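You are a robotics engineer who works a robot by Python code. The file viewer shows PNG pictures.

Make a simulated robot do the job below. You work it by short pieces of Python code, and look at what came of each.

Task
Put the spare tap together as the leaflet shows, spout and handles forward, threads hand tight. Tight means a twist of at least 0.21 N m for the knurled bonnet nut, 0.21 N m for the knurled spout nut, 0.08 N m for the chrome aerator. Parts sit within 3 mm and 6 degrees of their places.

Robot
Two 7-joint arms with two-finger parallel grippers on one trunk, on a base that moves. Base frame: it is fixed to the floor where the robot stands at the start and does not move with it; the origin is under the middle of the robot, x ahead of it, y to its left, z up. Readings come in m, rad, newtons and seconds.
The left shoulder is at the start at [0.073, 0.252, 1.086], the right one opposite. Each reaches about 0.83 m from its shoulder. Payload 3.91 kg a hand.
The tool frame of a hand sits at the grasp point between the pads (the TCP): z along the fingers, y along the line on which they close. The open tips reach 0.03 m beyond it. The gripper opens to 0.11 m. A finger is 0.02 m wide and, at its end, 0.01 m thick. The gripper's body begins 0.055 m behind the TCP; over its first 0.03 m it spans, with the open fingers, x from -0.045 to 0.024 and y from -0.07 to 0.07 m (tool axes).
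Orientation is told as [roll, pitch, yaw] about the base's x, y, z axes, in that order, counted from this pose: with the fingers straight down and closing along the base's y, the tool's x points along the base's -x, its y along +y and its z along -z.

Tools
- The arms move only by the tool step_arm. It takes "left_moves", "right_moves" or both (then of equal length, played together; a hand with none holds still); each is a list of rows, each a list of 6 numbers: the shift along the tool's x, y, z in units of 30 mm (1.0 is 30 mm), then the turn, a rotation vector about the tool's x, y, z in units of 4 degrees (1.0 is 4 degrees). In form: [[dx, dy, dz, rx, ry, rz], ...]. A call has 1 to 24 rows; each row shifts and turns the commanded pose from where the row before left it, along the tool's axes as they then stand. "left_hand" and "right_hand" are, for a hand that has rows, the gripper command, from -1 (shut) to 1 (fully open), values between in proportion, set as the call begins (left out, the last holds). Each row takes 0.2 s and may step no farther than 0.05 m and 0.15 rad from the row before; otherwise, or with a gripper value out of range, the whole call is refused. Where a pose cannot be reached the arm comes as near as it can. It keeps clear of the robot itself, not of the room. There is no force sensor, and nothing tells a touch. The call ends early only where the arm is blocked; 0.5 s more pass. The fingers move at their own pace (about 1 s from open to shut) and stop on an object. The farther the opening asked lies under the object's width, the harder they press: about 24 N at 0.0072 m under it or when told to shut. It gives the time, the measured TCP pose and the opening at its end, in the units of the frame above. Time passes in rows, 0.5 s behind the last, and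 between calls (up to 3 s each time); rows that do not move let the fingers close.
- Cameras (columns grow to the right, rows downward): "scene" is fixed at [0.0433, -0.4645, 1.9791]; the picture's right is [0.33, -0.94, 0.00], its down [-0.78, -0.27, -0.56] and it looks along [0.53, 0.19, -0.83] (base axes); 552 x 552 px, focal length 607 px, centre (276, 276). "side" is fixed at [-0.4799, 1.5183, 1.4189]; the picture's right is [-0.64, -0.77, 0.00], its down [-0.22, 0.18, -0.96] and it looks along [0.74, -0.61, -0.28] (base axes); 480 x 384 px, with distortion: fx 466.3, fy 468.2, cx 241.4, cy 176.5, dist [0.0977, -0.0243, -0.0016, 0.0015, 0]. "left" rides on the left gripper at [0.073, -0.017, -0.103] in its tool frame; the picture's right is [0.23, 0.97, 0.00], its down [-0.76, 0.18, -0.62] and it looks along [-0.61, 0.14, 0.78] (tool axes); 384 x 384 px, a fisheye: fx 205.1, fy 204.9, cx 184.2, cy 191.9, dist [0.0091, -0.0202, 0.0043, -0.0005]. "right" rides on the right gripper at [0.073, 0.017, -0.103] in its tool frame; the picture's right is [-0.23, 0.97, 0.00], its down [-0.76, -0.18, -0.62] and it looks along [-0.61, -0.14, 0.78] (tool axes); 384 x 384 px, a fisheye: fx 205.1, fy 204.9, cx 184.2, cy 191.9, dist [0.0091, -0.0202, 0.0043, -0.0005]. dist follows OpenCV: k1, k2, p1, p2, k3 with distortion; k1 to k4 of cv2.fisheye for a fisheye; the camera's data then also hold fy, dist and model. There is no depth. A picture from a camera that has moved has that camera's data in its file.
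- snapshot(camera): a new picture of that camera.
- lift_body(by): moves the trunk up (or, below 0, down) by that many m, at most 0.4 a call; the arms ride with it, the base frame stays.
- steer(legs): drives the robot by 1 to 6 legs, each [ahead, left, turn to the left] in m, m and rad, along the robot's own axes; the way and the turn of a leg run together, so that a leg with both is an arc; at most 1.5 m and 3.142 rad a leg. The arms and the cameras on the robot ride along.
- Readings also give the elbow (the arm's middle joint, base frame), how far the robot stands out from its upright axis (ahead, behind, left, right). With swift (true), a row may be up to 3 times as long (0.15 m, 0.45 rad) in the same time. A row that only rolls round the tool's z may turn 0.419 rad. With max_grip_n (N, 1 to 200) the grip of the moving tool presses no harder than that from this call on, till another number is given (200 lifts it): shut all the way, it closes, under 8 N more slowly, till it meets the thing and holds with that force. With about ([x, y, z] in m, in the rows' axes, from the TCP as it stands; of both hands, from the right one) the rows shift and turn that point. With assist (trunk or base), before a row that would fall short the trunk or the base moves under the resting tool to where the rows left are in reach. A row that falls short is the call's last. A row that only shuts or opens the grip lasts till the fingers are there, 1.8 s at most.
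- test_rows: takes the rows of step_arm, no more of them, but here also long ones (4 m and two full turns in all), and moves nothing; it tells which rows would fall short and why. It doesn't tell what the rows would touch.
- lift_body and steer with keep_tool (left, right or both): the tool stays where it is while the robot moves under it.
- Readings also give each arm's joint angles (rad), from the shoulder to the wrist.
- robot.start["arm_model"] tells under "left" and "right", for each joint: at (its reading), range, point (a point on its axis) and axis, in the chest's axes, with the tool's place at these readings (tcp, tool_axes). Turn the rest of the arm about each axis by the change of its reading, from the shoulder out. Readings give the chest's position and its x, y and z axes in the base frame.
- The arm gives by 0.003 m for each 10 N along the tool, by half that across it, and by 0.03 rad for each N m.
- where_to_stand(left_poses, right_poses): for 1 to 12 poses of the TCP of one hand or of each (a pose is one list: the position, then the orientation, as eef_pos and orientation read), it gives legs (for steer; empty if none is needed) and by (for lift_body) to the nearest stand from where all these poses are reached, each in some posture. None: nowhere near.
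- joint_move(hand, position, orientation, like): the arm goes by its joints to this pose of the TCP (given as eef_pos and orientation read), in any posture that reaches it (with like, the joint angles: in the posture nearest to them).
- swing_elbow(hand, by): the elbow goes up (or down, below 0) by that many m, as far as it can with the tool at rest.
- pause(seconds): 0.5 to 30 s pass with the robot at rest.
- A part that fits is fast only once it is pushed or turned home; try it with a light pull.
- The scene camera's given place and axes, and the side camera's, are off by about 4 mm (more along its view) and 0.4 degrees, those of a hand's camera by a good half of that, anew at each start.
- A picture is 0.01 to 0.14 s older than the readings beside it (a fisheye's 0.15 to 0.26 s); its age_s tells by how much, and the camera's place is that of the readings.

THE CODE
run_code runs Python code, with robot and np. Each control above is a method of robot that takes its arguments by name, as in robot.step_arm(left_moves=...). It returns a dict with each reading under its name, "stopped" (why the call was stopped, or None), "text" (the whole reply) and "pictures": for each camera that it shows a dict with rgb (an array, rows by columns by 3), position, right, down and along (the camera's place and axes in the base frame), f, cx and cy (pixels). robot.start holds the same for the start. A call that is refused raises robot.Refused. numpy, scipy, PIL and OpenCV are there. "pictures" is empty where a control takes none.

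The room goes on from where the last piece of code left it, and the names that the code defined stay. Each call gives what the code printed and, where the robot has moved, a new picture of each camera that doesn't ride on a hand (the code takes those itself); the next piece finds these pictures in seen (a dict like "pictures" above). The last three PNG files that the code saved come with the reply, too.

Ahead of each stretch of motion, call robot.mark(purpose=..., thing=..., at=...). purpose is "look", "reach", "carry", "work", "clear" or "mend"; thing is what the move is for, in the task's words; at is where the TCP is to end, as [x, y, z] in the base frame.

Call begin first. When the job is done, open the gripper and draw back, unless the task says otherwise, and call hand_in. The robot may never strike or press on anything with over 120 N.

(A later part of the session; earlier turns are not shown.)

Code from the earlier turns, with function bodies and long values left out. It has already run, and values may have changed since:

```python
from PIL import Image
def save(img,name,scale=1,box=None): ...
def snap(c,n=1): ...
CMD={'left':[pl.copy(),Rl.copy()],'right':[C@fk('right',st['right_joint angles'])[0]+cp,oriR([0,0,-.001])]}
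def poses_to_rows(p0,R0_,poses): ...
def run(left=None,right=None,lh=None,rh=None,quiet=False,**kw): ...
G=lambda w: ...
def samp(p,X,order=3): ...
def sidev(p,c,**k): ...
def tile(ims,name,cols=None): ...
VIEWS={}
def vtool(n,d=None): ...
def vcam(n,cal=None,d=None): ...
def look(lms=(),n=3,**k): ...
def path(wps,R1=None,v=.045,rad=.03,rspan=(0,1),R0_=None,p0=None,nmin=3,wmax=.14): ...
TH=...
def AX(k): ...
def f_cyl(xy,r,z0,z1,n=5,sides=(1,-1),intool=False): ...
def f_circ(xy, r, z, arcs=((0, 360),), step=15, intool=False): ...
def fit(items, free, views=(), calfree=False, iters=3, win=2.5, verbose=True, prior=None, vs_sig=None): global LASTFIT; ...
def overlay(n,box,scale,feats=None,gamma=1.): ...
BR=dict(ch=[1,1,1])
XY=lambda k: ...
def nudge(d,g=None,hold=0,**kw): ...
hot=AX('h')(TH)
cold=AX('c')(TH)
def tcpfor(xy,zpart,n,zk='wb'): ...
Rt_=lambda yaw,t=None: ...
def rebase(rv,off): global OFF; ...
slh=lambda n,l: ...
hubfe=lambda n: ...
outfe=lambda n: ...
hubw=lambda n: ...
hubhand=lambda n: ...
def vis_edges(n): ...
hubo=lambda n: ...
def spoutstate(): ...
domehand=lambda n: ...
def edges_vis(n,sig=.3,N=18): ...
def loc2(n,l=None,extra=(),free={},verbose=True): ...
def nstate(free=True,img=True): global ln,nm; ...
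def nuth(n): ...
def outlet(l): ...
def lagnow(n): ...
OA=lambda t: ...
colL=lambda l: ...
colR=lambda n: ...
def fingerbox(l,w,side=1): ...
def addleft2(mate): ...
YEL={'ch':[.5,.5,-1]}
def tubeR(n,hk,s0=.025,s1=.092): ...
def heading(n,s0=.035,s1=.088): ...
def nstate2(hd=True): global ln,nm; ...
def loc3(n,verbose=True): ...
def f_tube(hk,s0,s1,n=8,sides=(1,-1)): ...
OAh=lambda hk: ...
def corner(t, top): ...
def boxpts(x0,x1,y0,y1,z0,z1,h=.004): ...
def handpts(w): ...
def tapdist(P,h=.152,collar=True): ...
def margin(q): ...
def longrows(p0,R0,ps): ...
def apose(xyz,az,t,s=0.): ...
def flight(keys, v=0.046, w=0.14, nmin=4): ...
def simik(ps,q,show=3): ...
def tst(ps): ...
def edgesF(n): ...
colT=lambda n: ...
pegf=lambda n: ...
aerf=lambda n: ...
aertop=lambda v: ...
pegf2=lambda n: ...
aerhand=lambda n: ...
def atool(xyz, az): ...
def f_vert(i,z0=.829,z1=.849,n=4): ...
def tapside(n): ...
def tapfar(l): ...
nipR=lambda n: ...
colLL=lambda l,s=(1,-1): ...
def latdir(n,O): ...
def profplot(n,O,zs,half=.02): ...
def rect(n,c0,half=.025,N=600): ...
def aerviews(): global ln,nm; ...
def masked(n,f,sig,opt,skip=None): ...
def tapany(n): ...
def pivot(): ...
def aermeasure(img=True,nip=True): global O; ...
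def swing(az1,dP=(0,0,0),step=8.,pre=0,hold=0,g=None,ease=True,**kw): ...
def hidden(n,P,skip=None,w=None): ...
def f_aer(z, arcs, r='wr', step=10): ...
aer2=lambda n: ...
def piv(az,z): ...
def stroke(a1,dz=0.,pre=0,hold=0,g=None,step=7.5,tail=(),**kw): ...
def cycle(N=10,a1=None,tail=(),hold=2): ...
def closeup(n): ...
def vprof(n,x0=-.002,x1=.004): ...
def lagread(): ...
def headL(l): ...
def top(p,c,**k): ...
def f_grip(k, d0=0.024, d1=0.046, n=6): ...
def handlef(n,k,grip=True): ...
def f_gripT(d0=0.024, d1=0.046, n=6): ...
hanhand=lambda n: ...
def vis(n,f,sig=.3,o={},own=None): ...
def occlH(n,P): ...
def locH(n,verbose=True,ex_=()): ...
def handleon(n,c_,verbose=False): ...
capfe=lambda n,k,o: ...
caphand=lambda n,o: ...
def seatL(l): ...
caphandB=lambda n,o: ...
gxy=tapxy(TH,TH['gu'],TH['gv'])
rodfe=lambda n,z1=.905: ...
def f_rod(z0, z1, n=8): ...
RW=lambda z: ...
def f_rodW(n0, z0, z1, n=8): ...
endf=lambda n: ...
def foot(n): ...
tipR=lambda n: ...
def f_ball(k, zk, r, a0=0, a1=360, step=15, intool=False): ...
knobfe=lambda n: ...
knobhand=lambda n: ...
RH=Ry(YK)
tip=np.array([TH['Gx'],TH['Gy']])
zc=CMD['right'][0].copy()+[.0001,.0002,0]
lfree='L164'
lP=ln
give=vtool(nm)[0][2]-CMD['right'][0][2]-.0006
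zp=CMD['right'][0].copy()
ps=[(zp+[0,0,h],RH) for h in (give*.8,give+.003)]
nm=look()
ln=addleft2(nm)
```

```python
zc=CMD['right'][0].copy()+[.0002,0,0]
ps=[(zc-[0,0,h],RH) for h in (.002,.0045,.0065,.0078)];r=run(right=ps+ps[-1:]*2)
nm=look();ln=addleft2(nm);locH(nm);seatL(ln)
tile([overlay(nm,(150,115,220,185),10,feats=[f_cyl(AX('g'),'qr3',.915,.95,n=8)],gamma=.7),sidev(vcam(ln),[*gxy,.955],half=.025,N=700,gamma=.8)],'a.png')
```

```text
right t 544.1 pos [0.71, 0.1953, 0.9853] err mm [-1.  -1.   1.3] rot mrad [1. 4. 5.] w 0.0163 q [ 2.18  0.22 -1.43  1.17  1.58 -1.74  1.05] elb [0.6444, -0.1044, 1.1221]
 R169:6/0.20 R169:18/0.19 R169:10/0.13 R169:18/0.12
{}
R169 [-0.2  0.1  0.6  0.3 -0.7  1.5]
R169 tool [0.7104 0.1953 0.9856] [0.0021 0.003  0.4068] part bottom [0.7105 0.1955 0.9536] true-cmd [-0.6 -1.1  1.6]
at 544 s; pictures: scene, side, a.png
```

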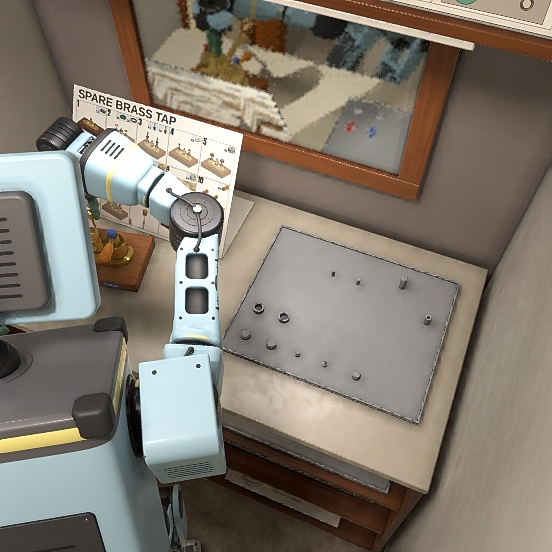

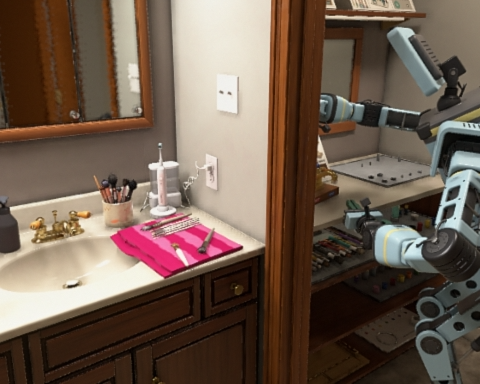

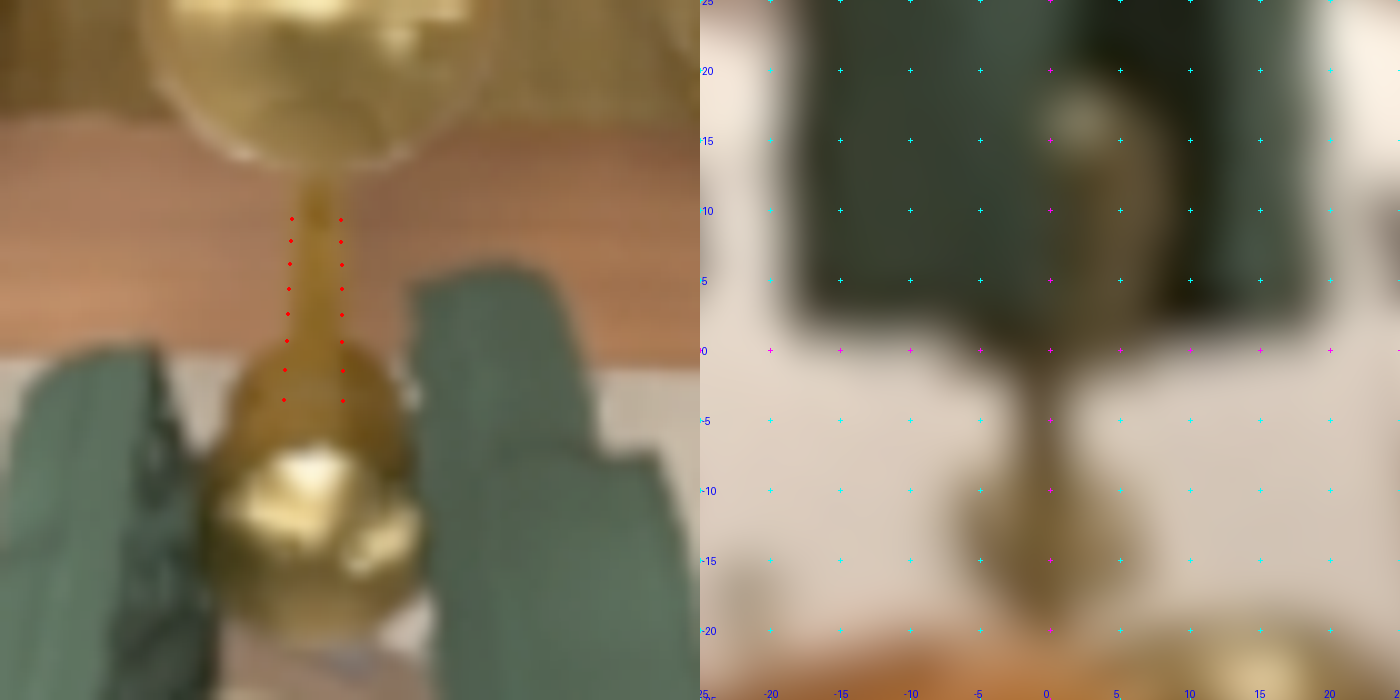

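```python
p0=CMD['right'][0].copy()
robot.mark(purpose='clear',thing='gold knob',at=[float(gxy[0]),float(gxy[1]),1.025])
ps=[tuple(CMD['right'])]*2+[(p0+[0,0,h],RH) for h in (.005,.016,.03,.039,.042)]
t=robot.test_rows(right_moves=poses_to_rows(*CMD['right'],ps))['text'];assert 'every row is in reach' in t,t
r=run(right=ps+ps[-1:]*2,rh=G(.036))
nm=look();ln=addleft2(nm);locH(nm);seatL(ln);nFin=nm
print('cold',handleon(nm,cold),'hot',handleon(nm,hot));TH['ahh']=.0197;print('spout',heading(nm))
tile([overlay(nm,(70,0,300,200),4),sidev(vcam(ln),[*gxy,.955],half=.04,N=800,grid=.01,gamma=.8)],'a.png')
Image.fromarray(VIEWS[ln]['p']['rgb']).crop((95,50,215,140)).resize((1200,900),Image.LANCZOS).save('b.png')
```

```text
right t 546.3 pos [0.7109, 0.1948, 1.0271] err mm [-0.1 -1.5  1.1] rot mrad [1. 4. 7.] w 0.0365 q [ 2.24  0.2  -1.39  1.12  1.61 -1.81  1.03] elb [0.6411, -0.0951, 1.14]
 R170:7/0.13 R170:18/0.12 R170:12/0.09 R170:18/0.12
{}
R170 [-0.   0.6  1.5 -0.1 -0.2  1.3]
R170 tool [0.7111 0.1955 1.0276] [0.0026 0.0042 0.4072] part bottom [0.7111 0.1958 0.9956] true-cmd [ 0.1 -0.8  1.6]
cold 0.1504 hot 0.136
spout 0.1632
at 546 s; pictures: scene, side, a.png, b.png
```

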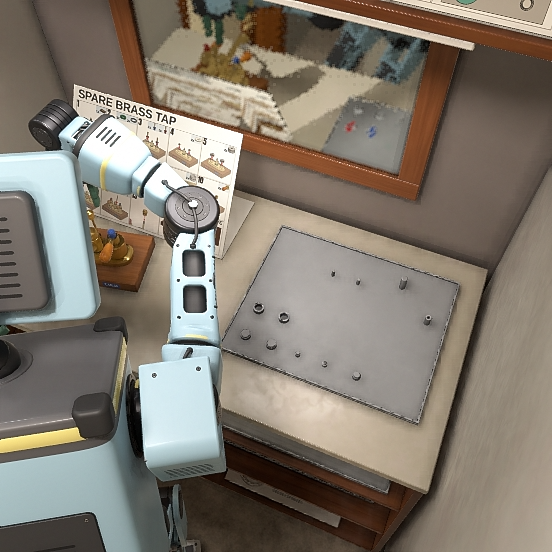

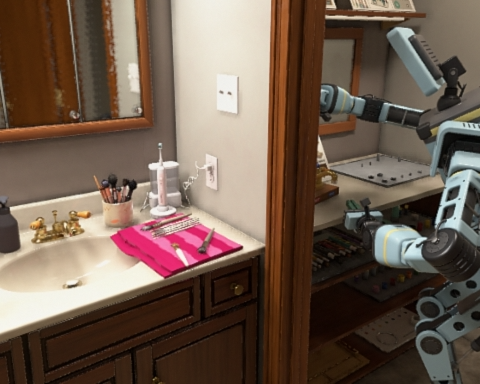

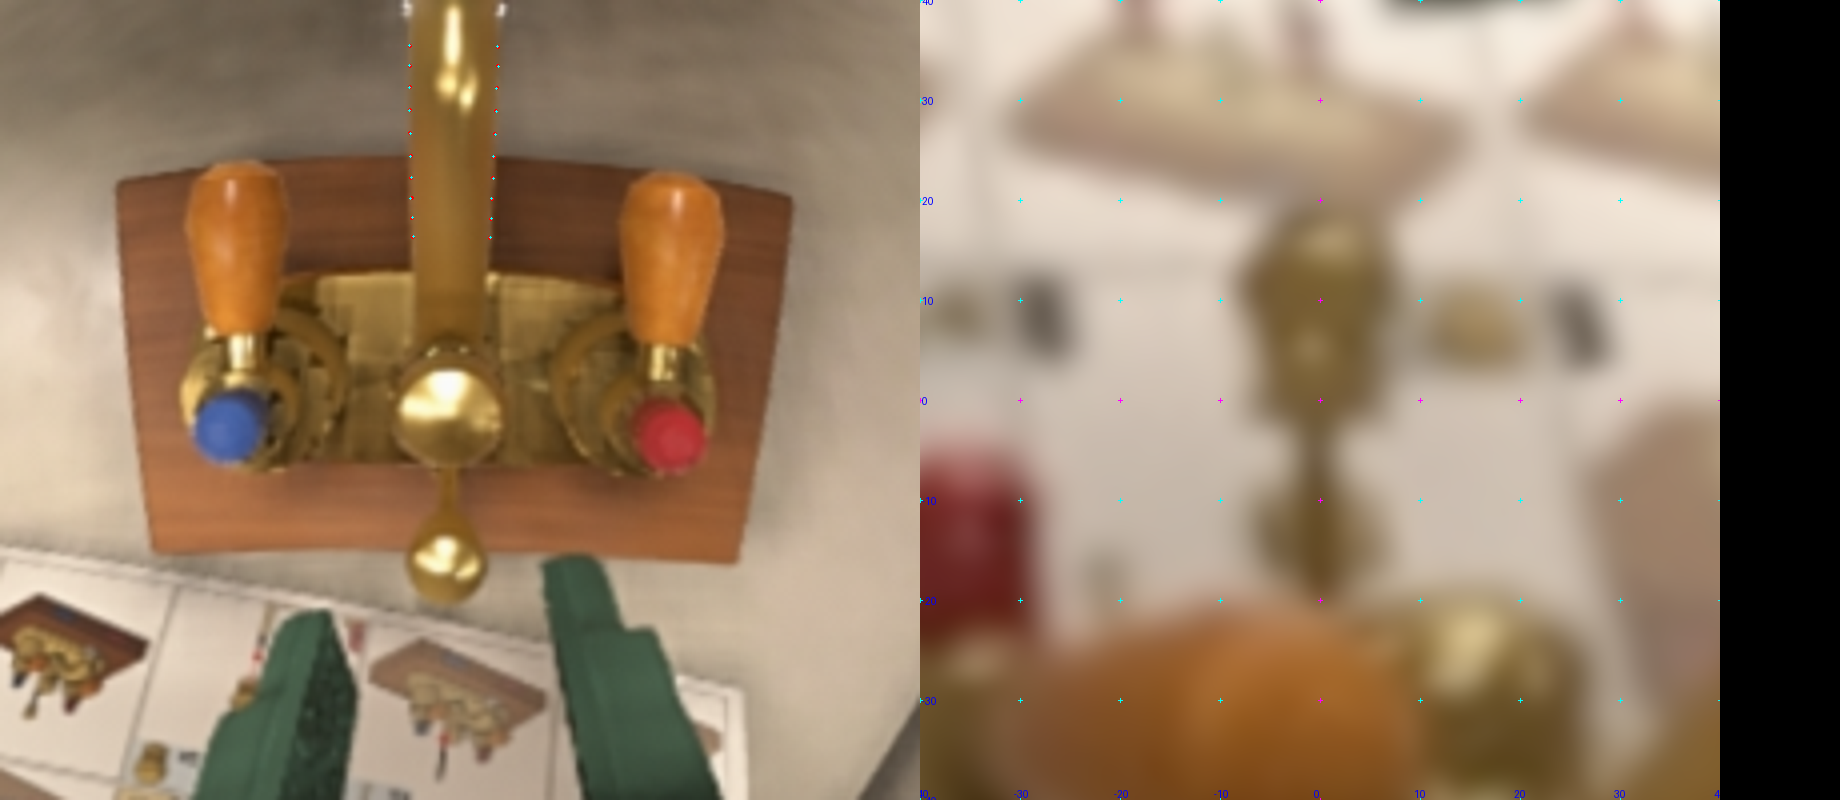

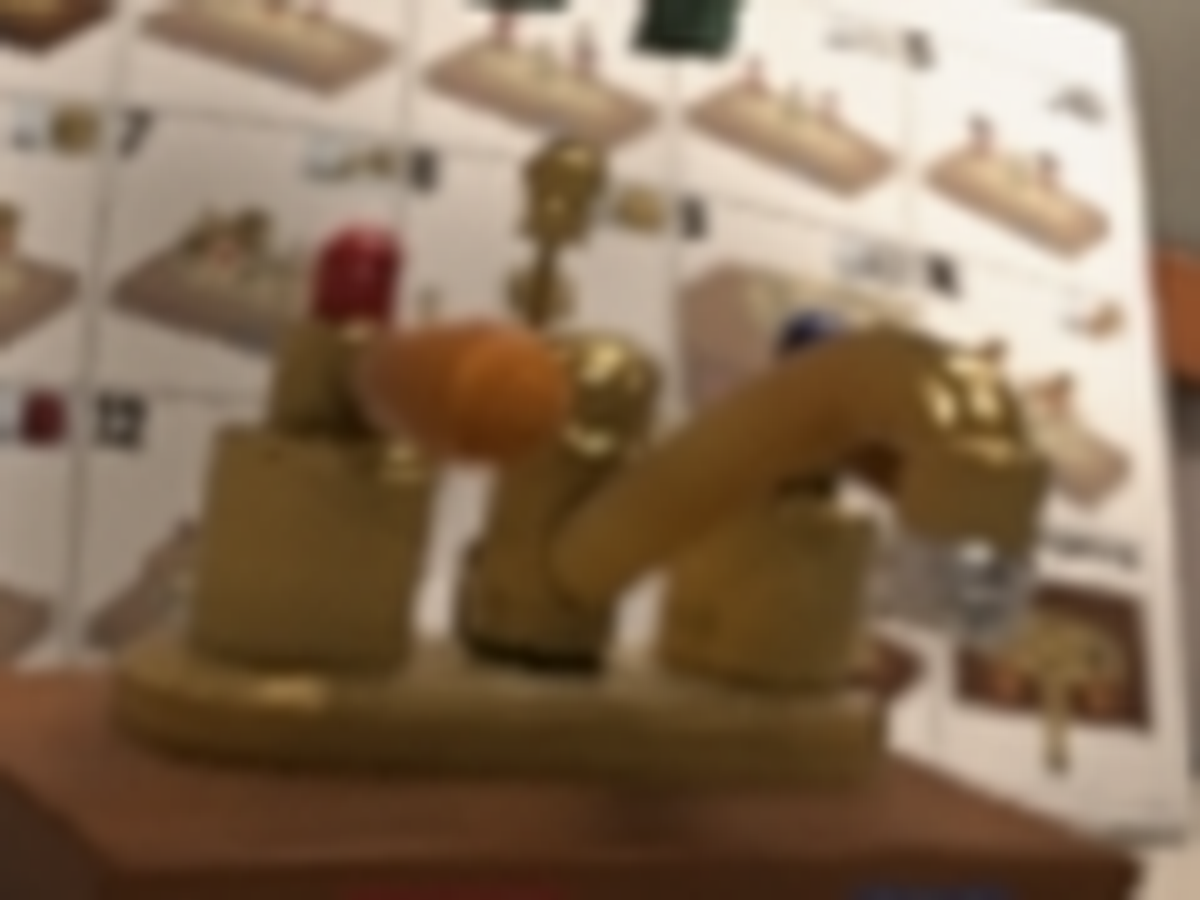

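```python
TH.update(Mx=gxy[0],My=gxy[1],Mz=.9661,Ms=.9705,mr=.0085)
for w in (3,2): fit([(nm,f_circ(XY('M'),'mr','Mz',[(60,100),(260,300)],step=10),.3,YEL),(nm,f_circ(XY('M'),'ms','Ms',[(130,230)],step=20),.3,YEL),(ln,f_cyl(XY('M'),'mb',.9555,.959,n=3),.3,BR)],dict(Mx=.004,My=.004),[],win=w,verbose=w<3)
print('knob off the guide axis, mm',np.round((np.array([TH['Mx'],TH['My']])-gxy)*1000,1))
assert np.linalg.norm(np.array([TH['Mx'],TH['My']])-gxy)<.002
robot.mark(purpose='clear',thing='spare tap',at=[.63,-.14,1.03])
ps=path([[.63,-.14,1.03]],RH,v=.045)
t=robot.test_rows(right_moves=poses_to_rows(*CMD['right'],ps))['text'];print(t);assert 'every row is in reach' in t
r=run(left=[tuple(CMD['left'])],right=ps+ps[-1:],lh=1,rh=1)
lz=snap('left',3);Image.fromarray(lz['rgb']).crop((75,40,235,160)).resize((1280,960),Image.LANCZOS).save('a.png')
sz=snap('scene',2);save(sz['rgb'],'b.png',2)
```

```text
R170:8/0.55 R170:6/0.09 L170:6/0.24
{'Mx': '710.8±0.1', 'My': '195.7±0.1'}
knob off the guide axis, mm [-0.3  0.5]
every row is in reach
left t 548.9 pos [0.4146, 0.2824, 0.8807] err mm [-0.4 -0.6  0.7] rot mrad [0. 3. 3.] w 0.1098 q [ 0.61  1.13 -0.85  2.25 -2.46 -0.4   0.06] elb [-0.0156, 0.4955, 0.9363]
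right t 548.9 pos [0.6312, -0.1404, 1.0304] err mm [ 0.5 -1.3  0.2] rot mrad [4. 3. 5.] w 0.1098 q [ 2.23  1.26 -1.28  2.25  1.88 -1.87  1.13] elb [0.5915, -0.4324, 1.1226]
at 549 s; pictures: scene, side, a.png, b.png
```

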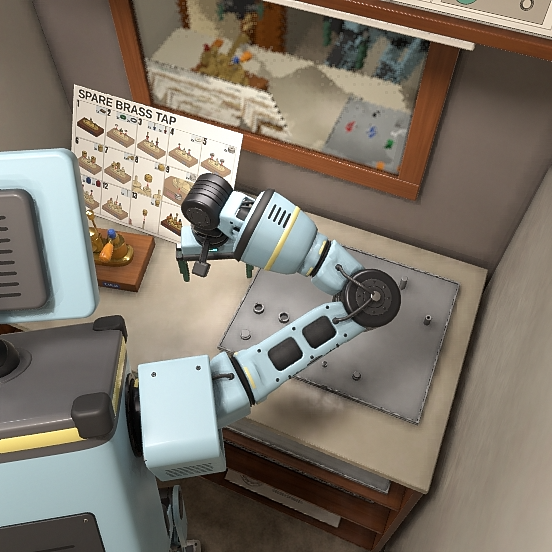

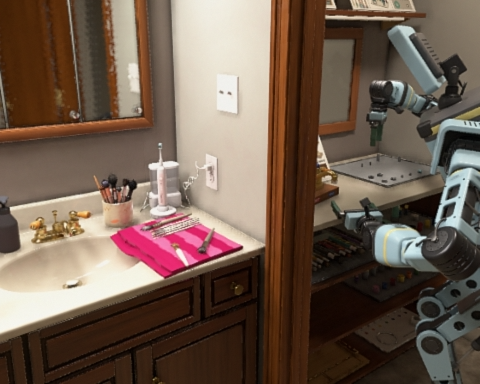

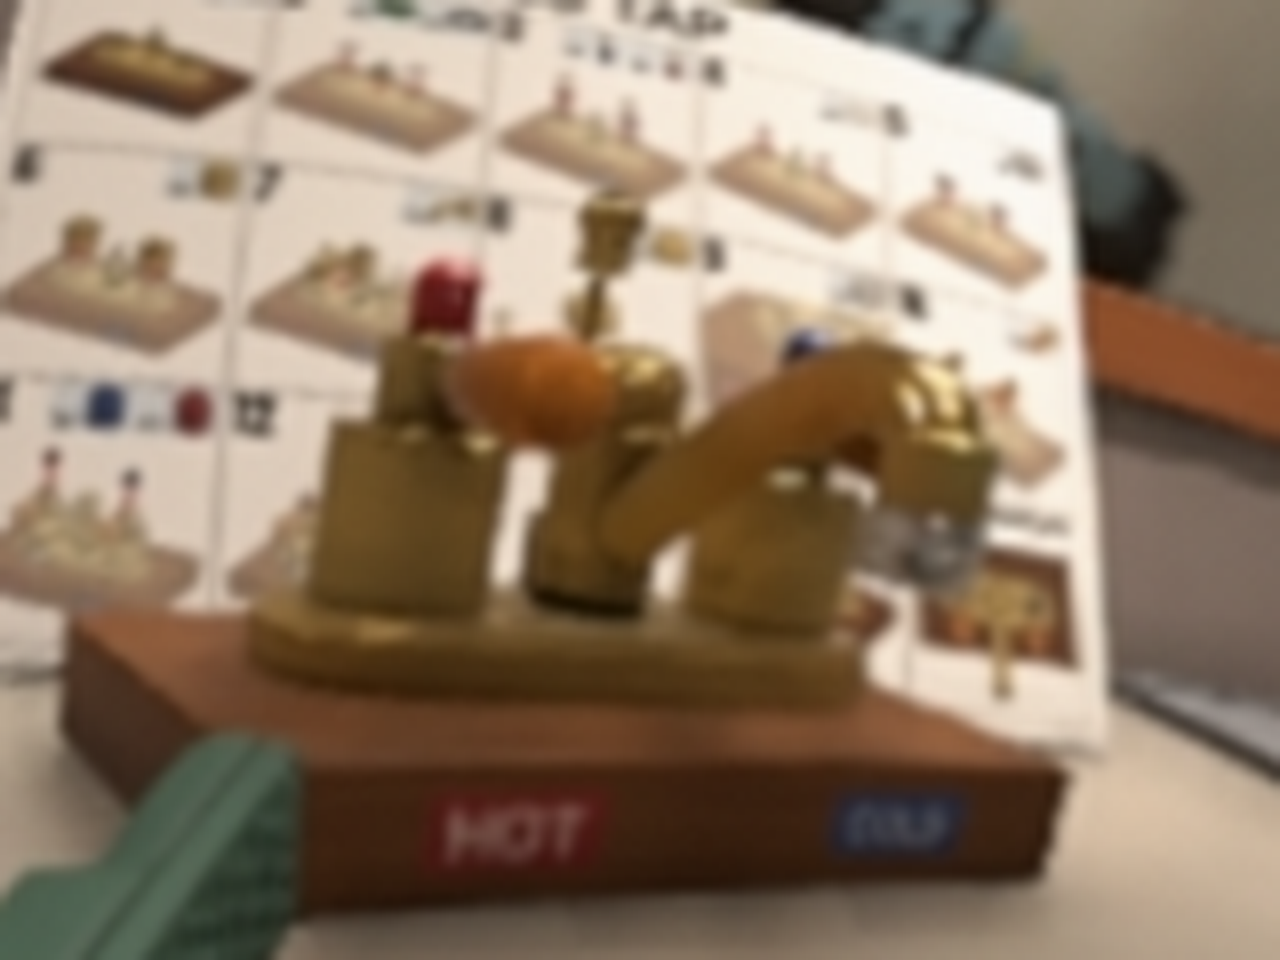

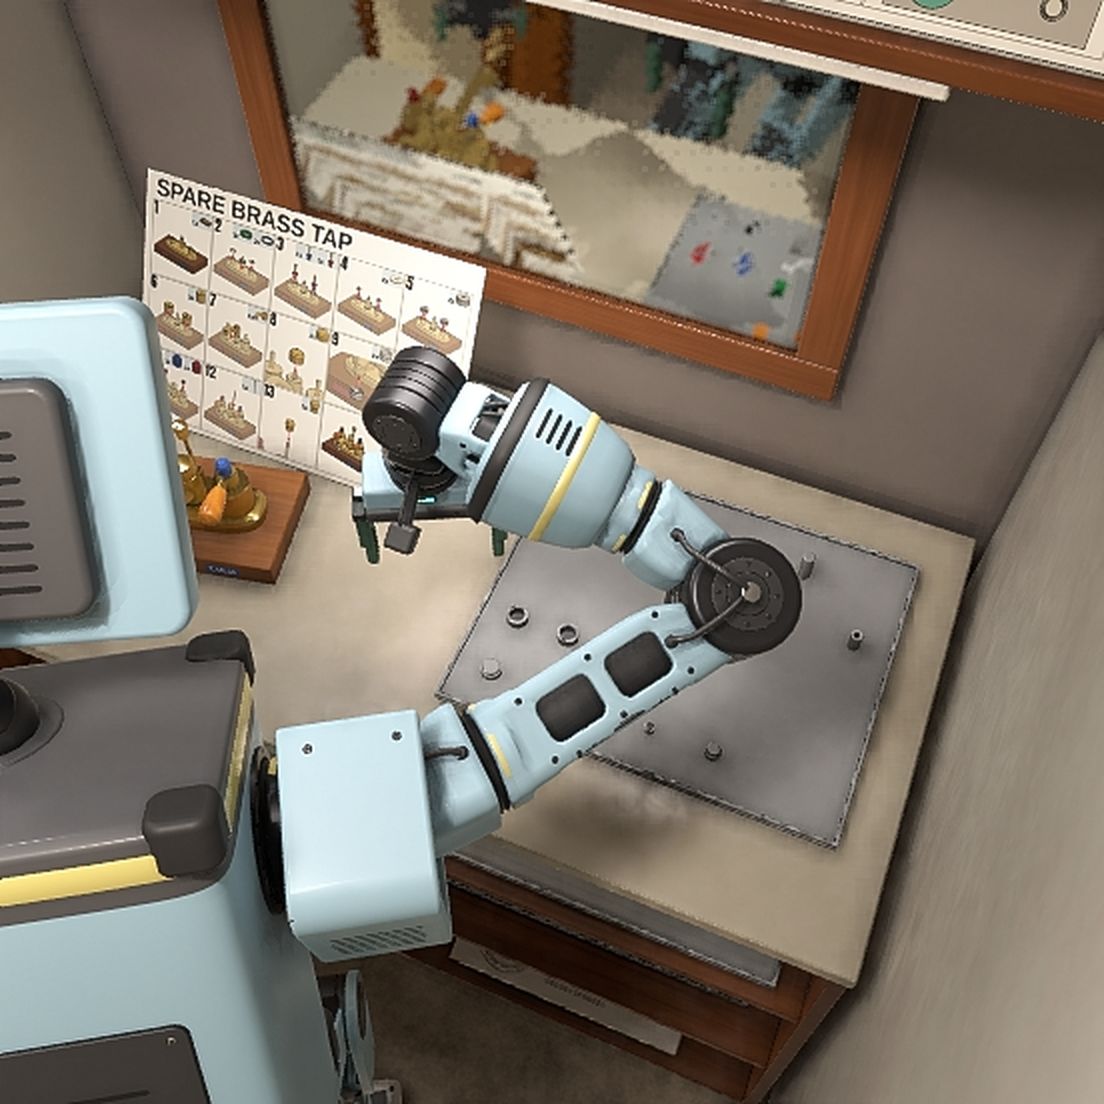

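Request:
hand_in()

```text
Handed in.
```

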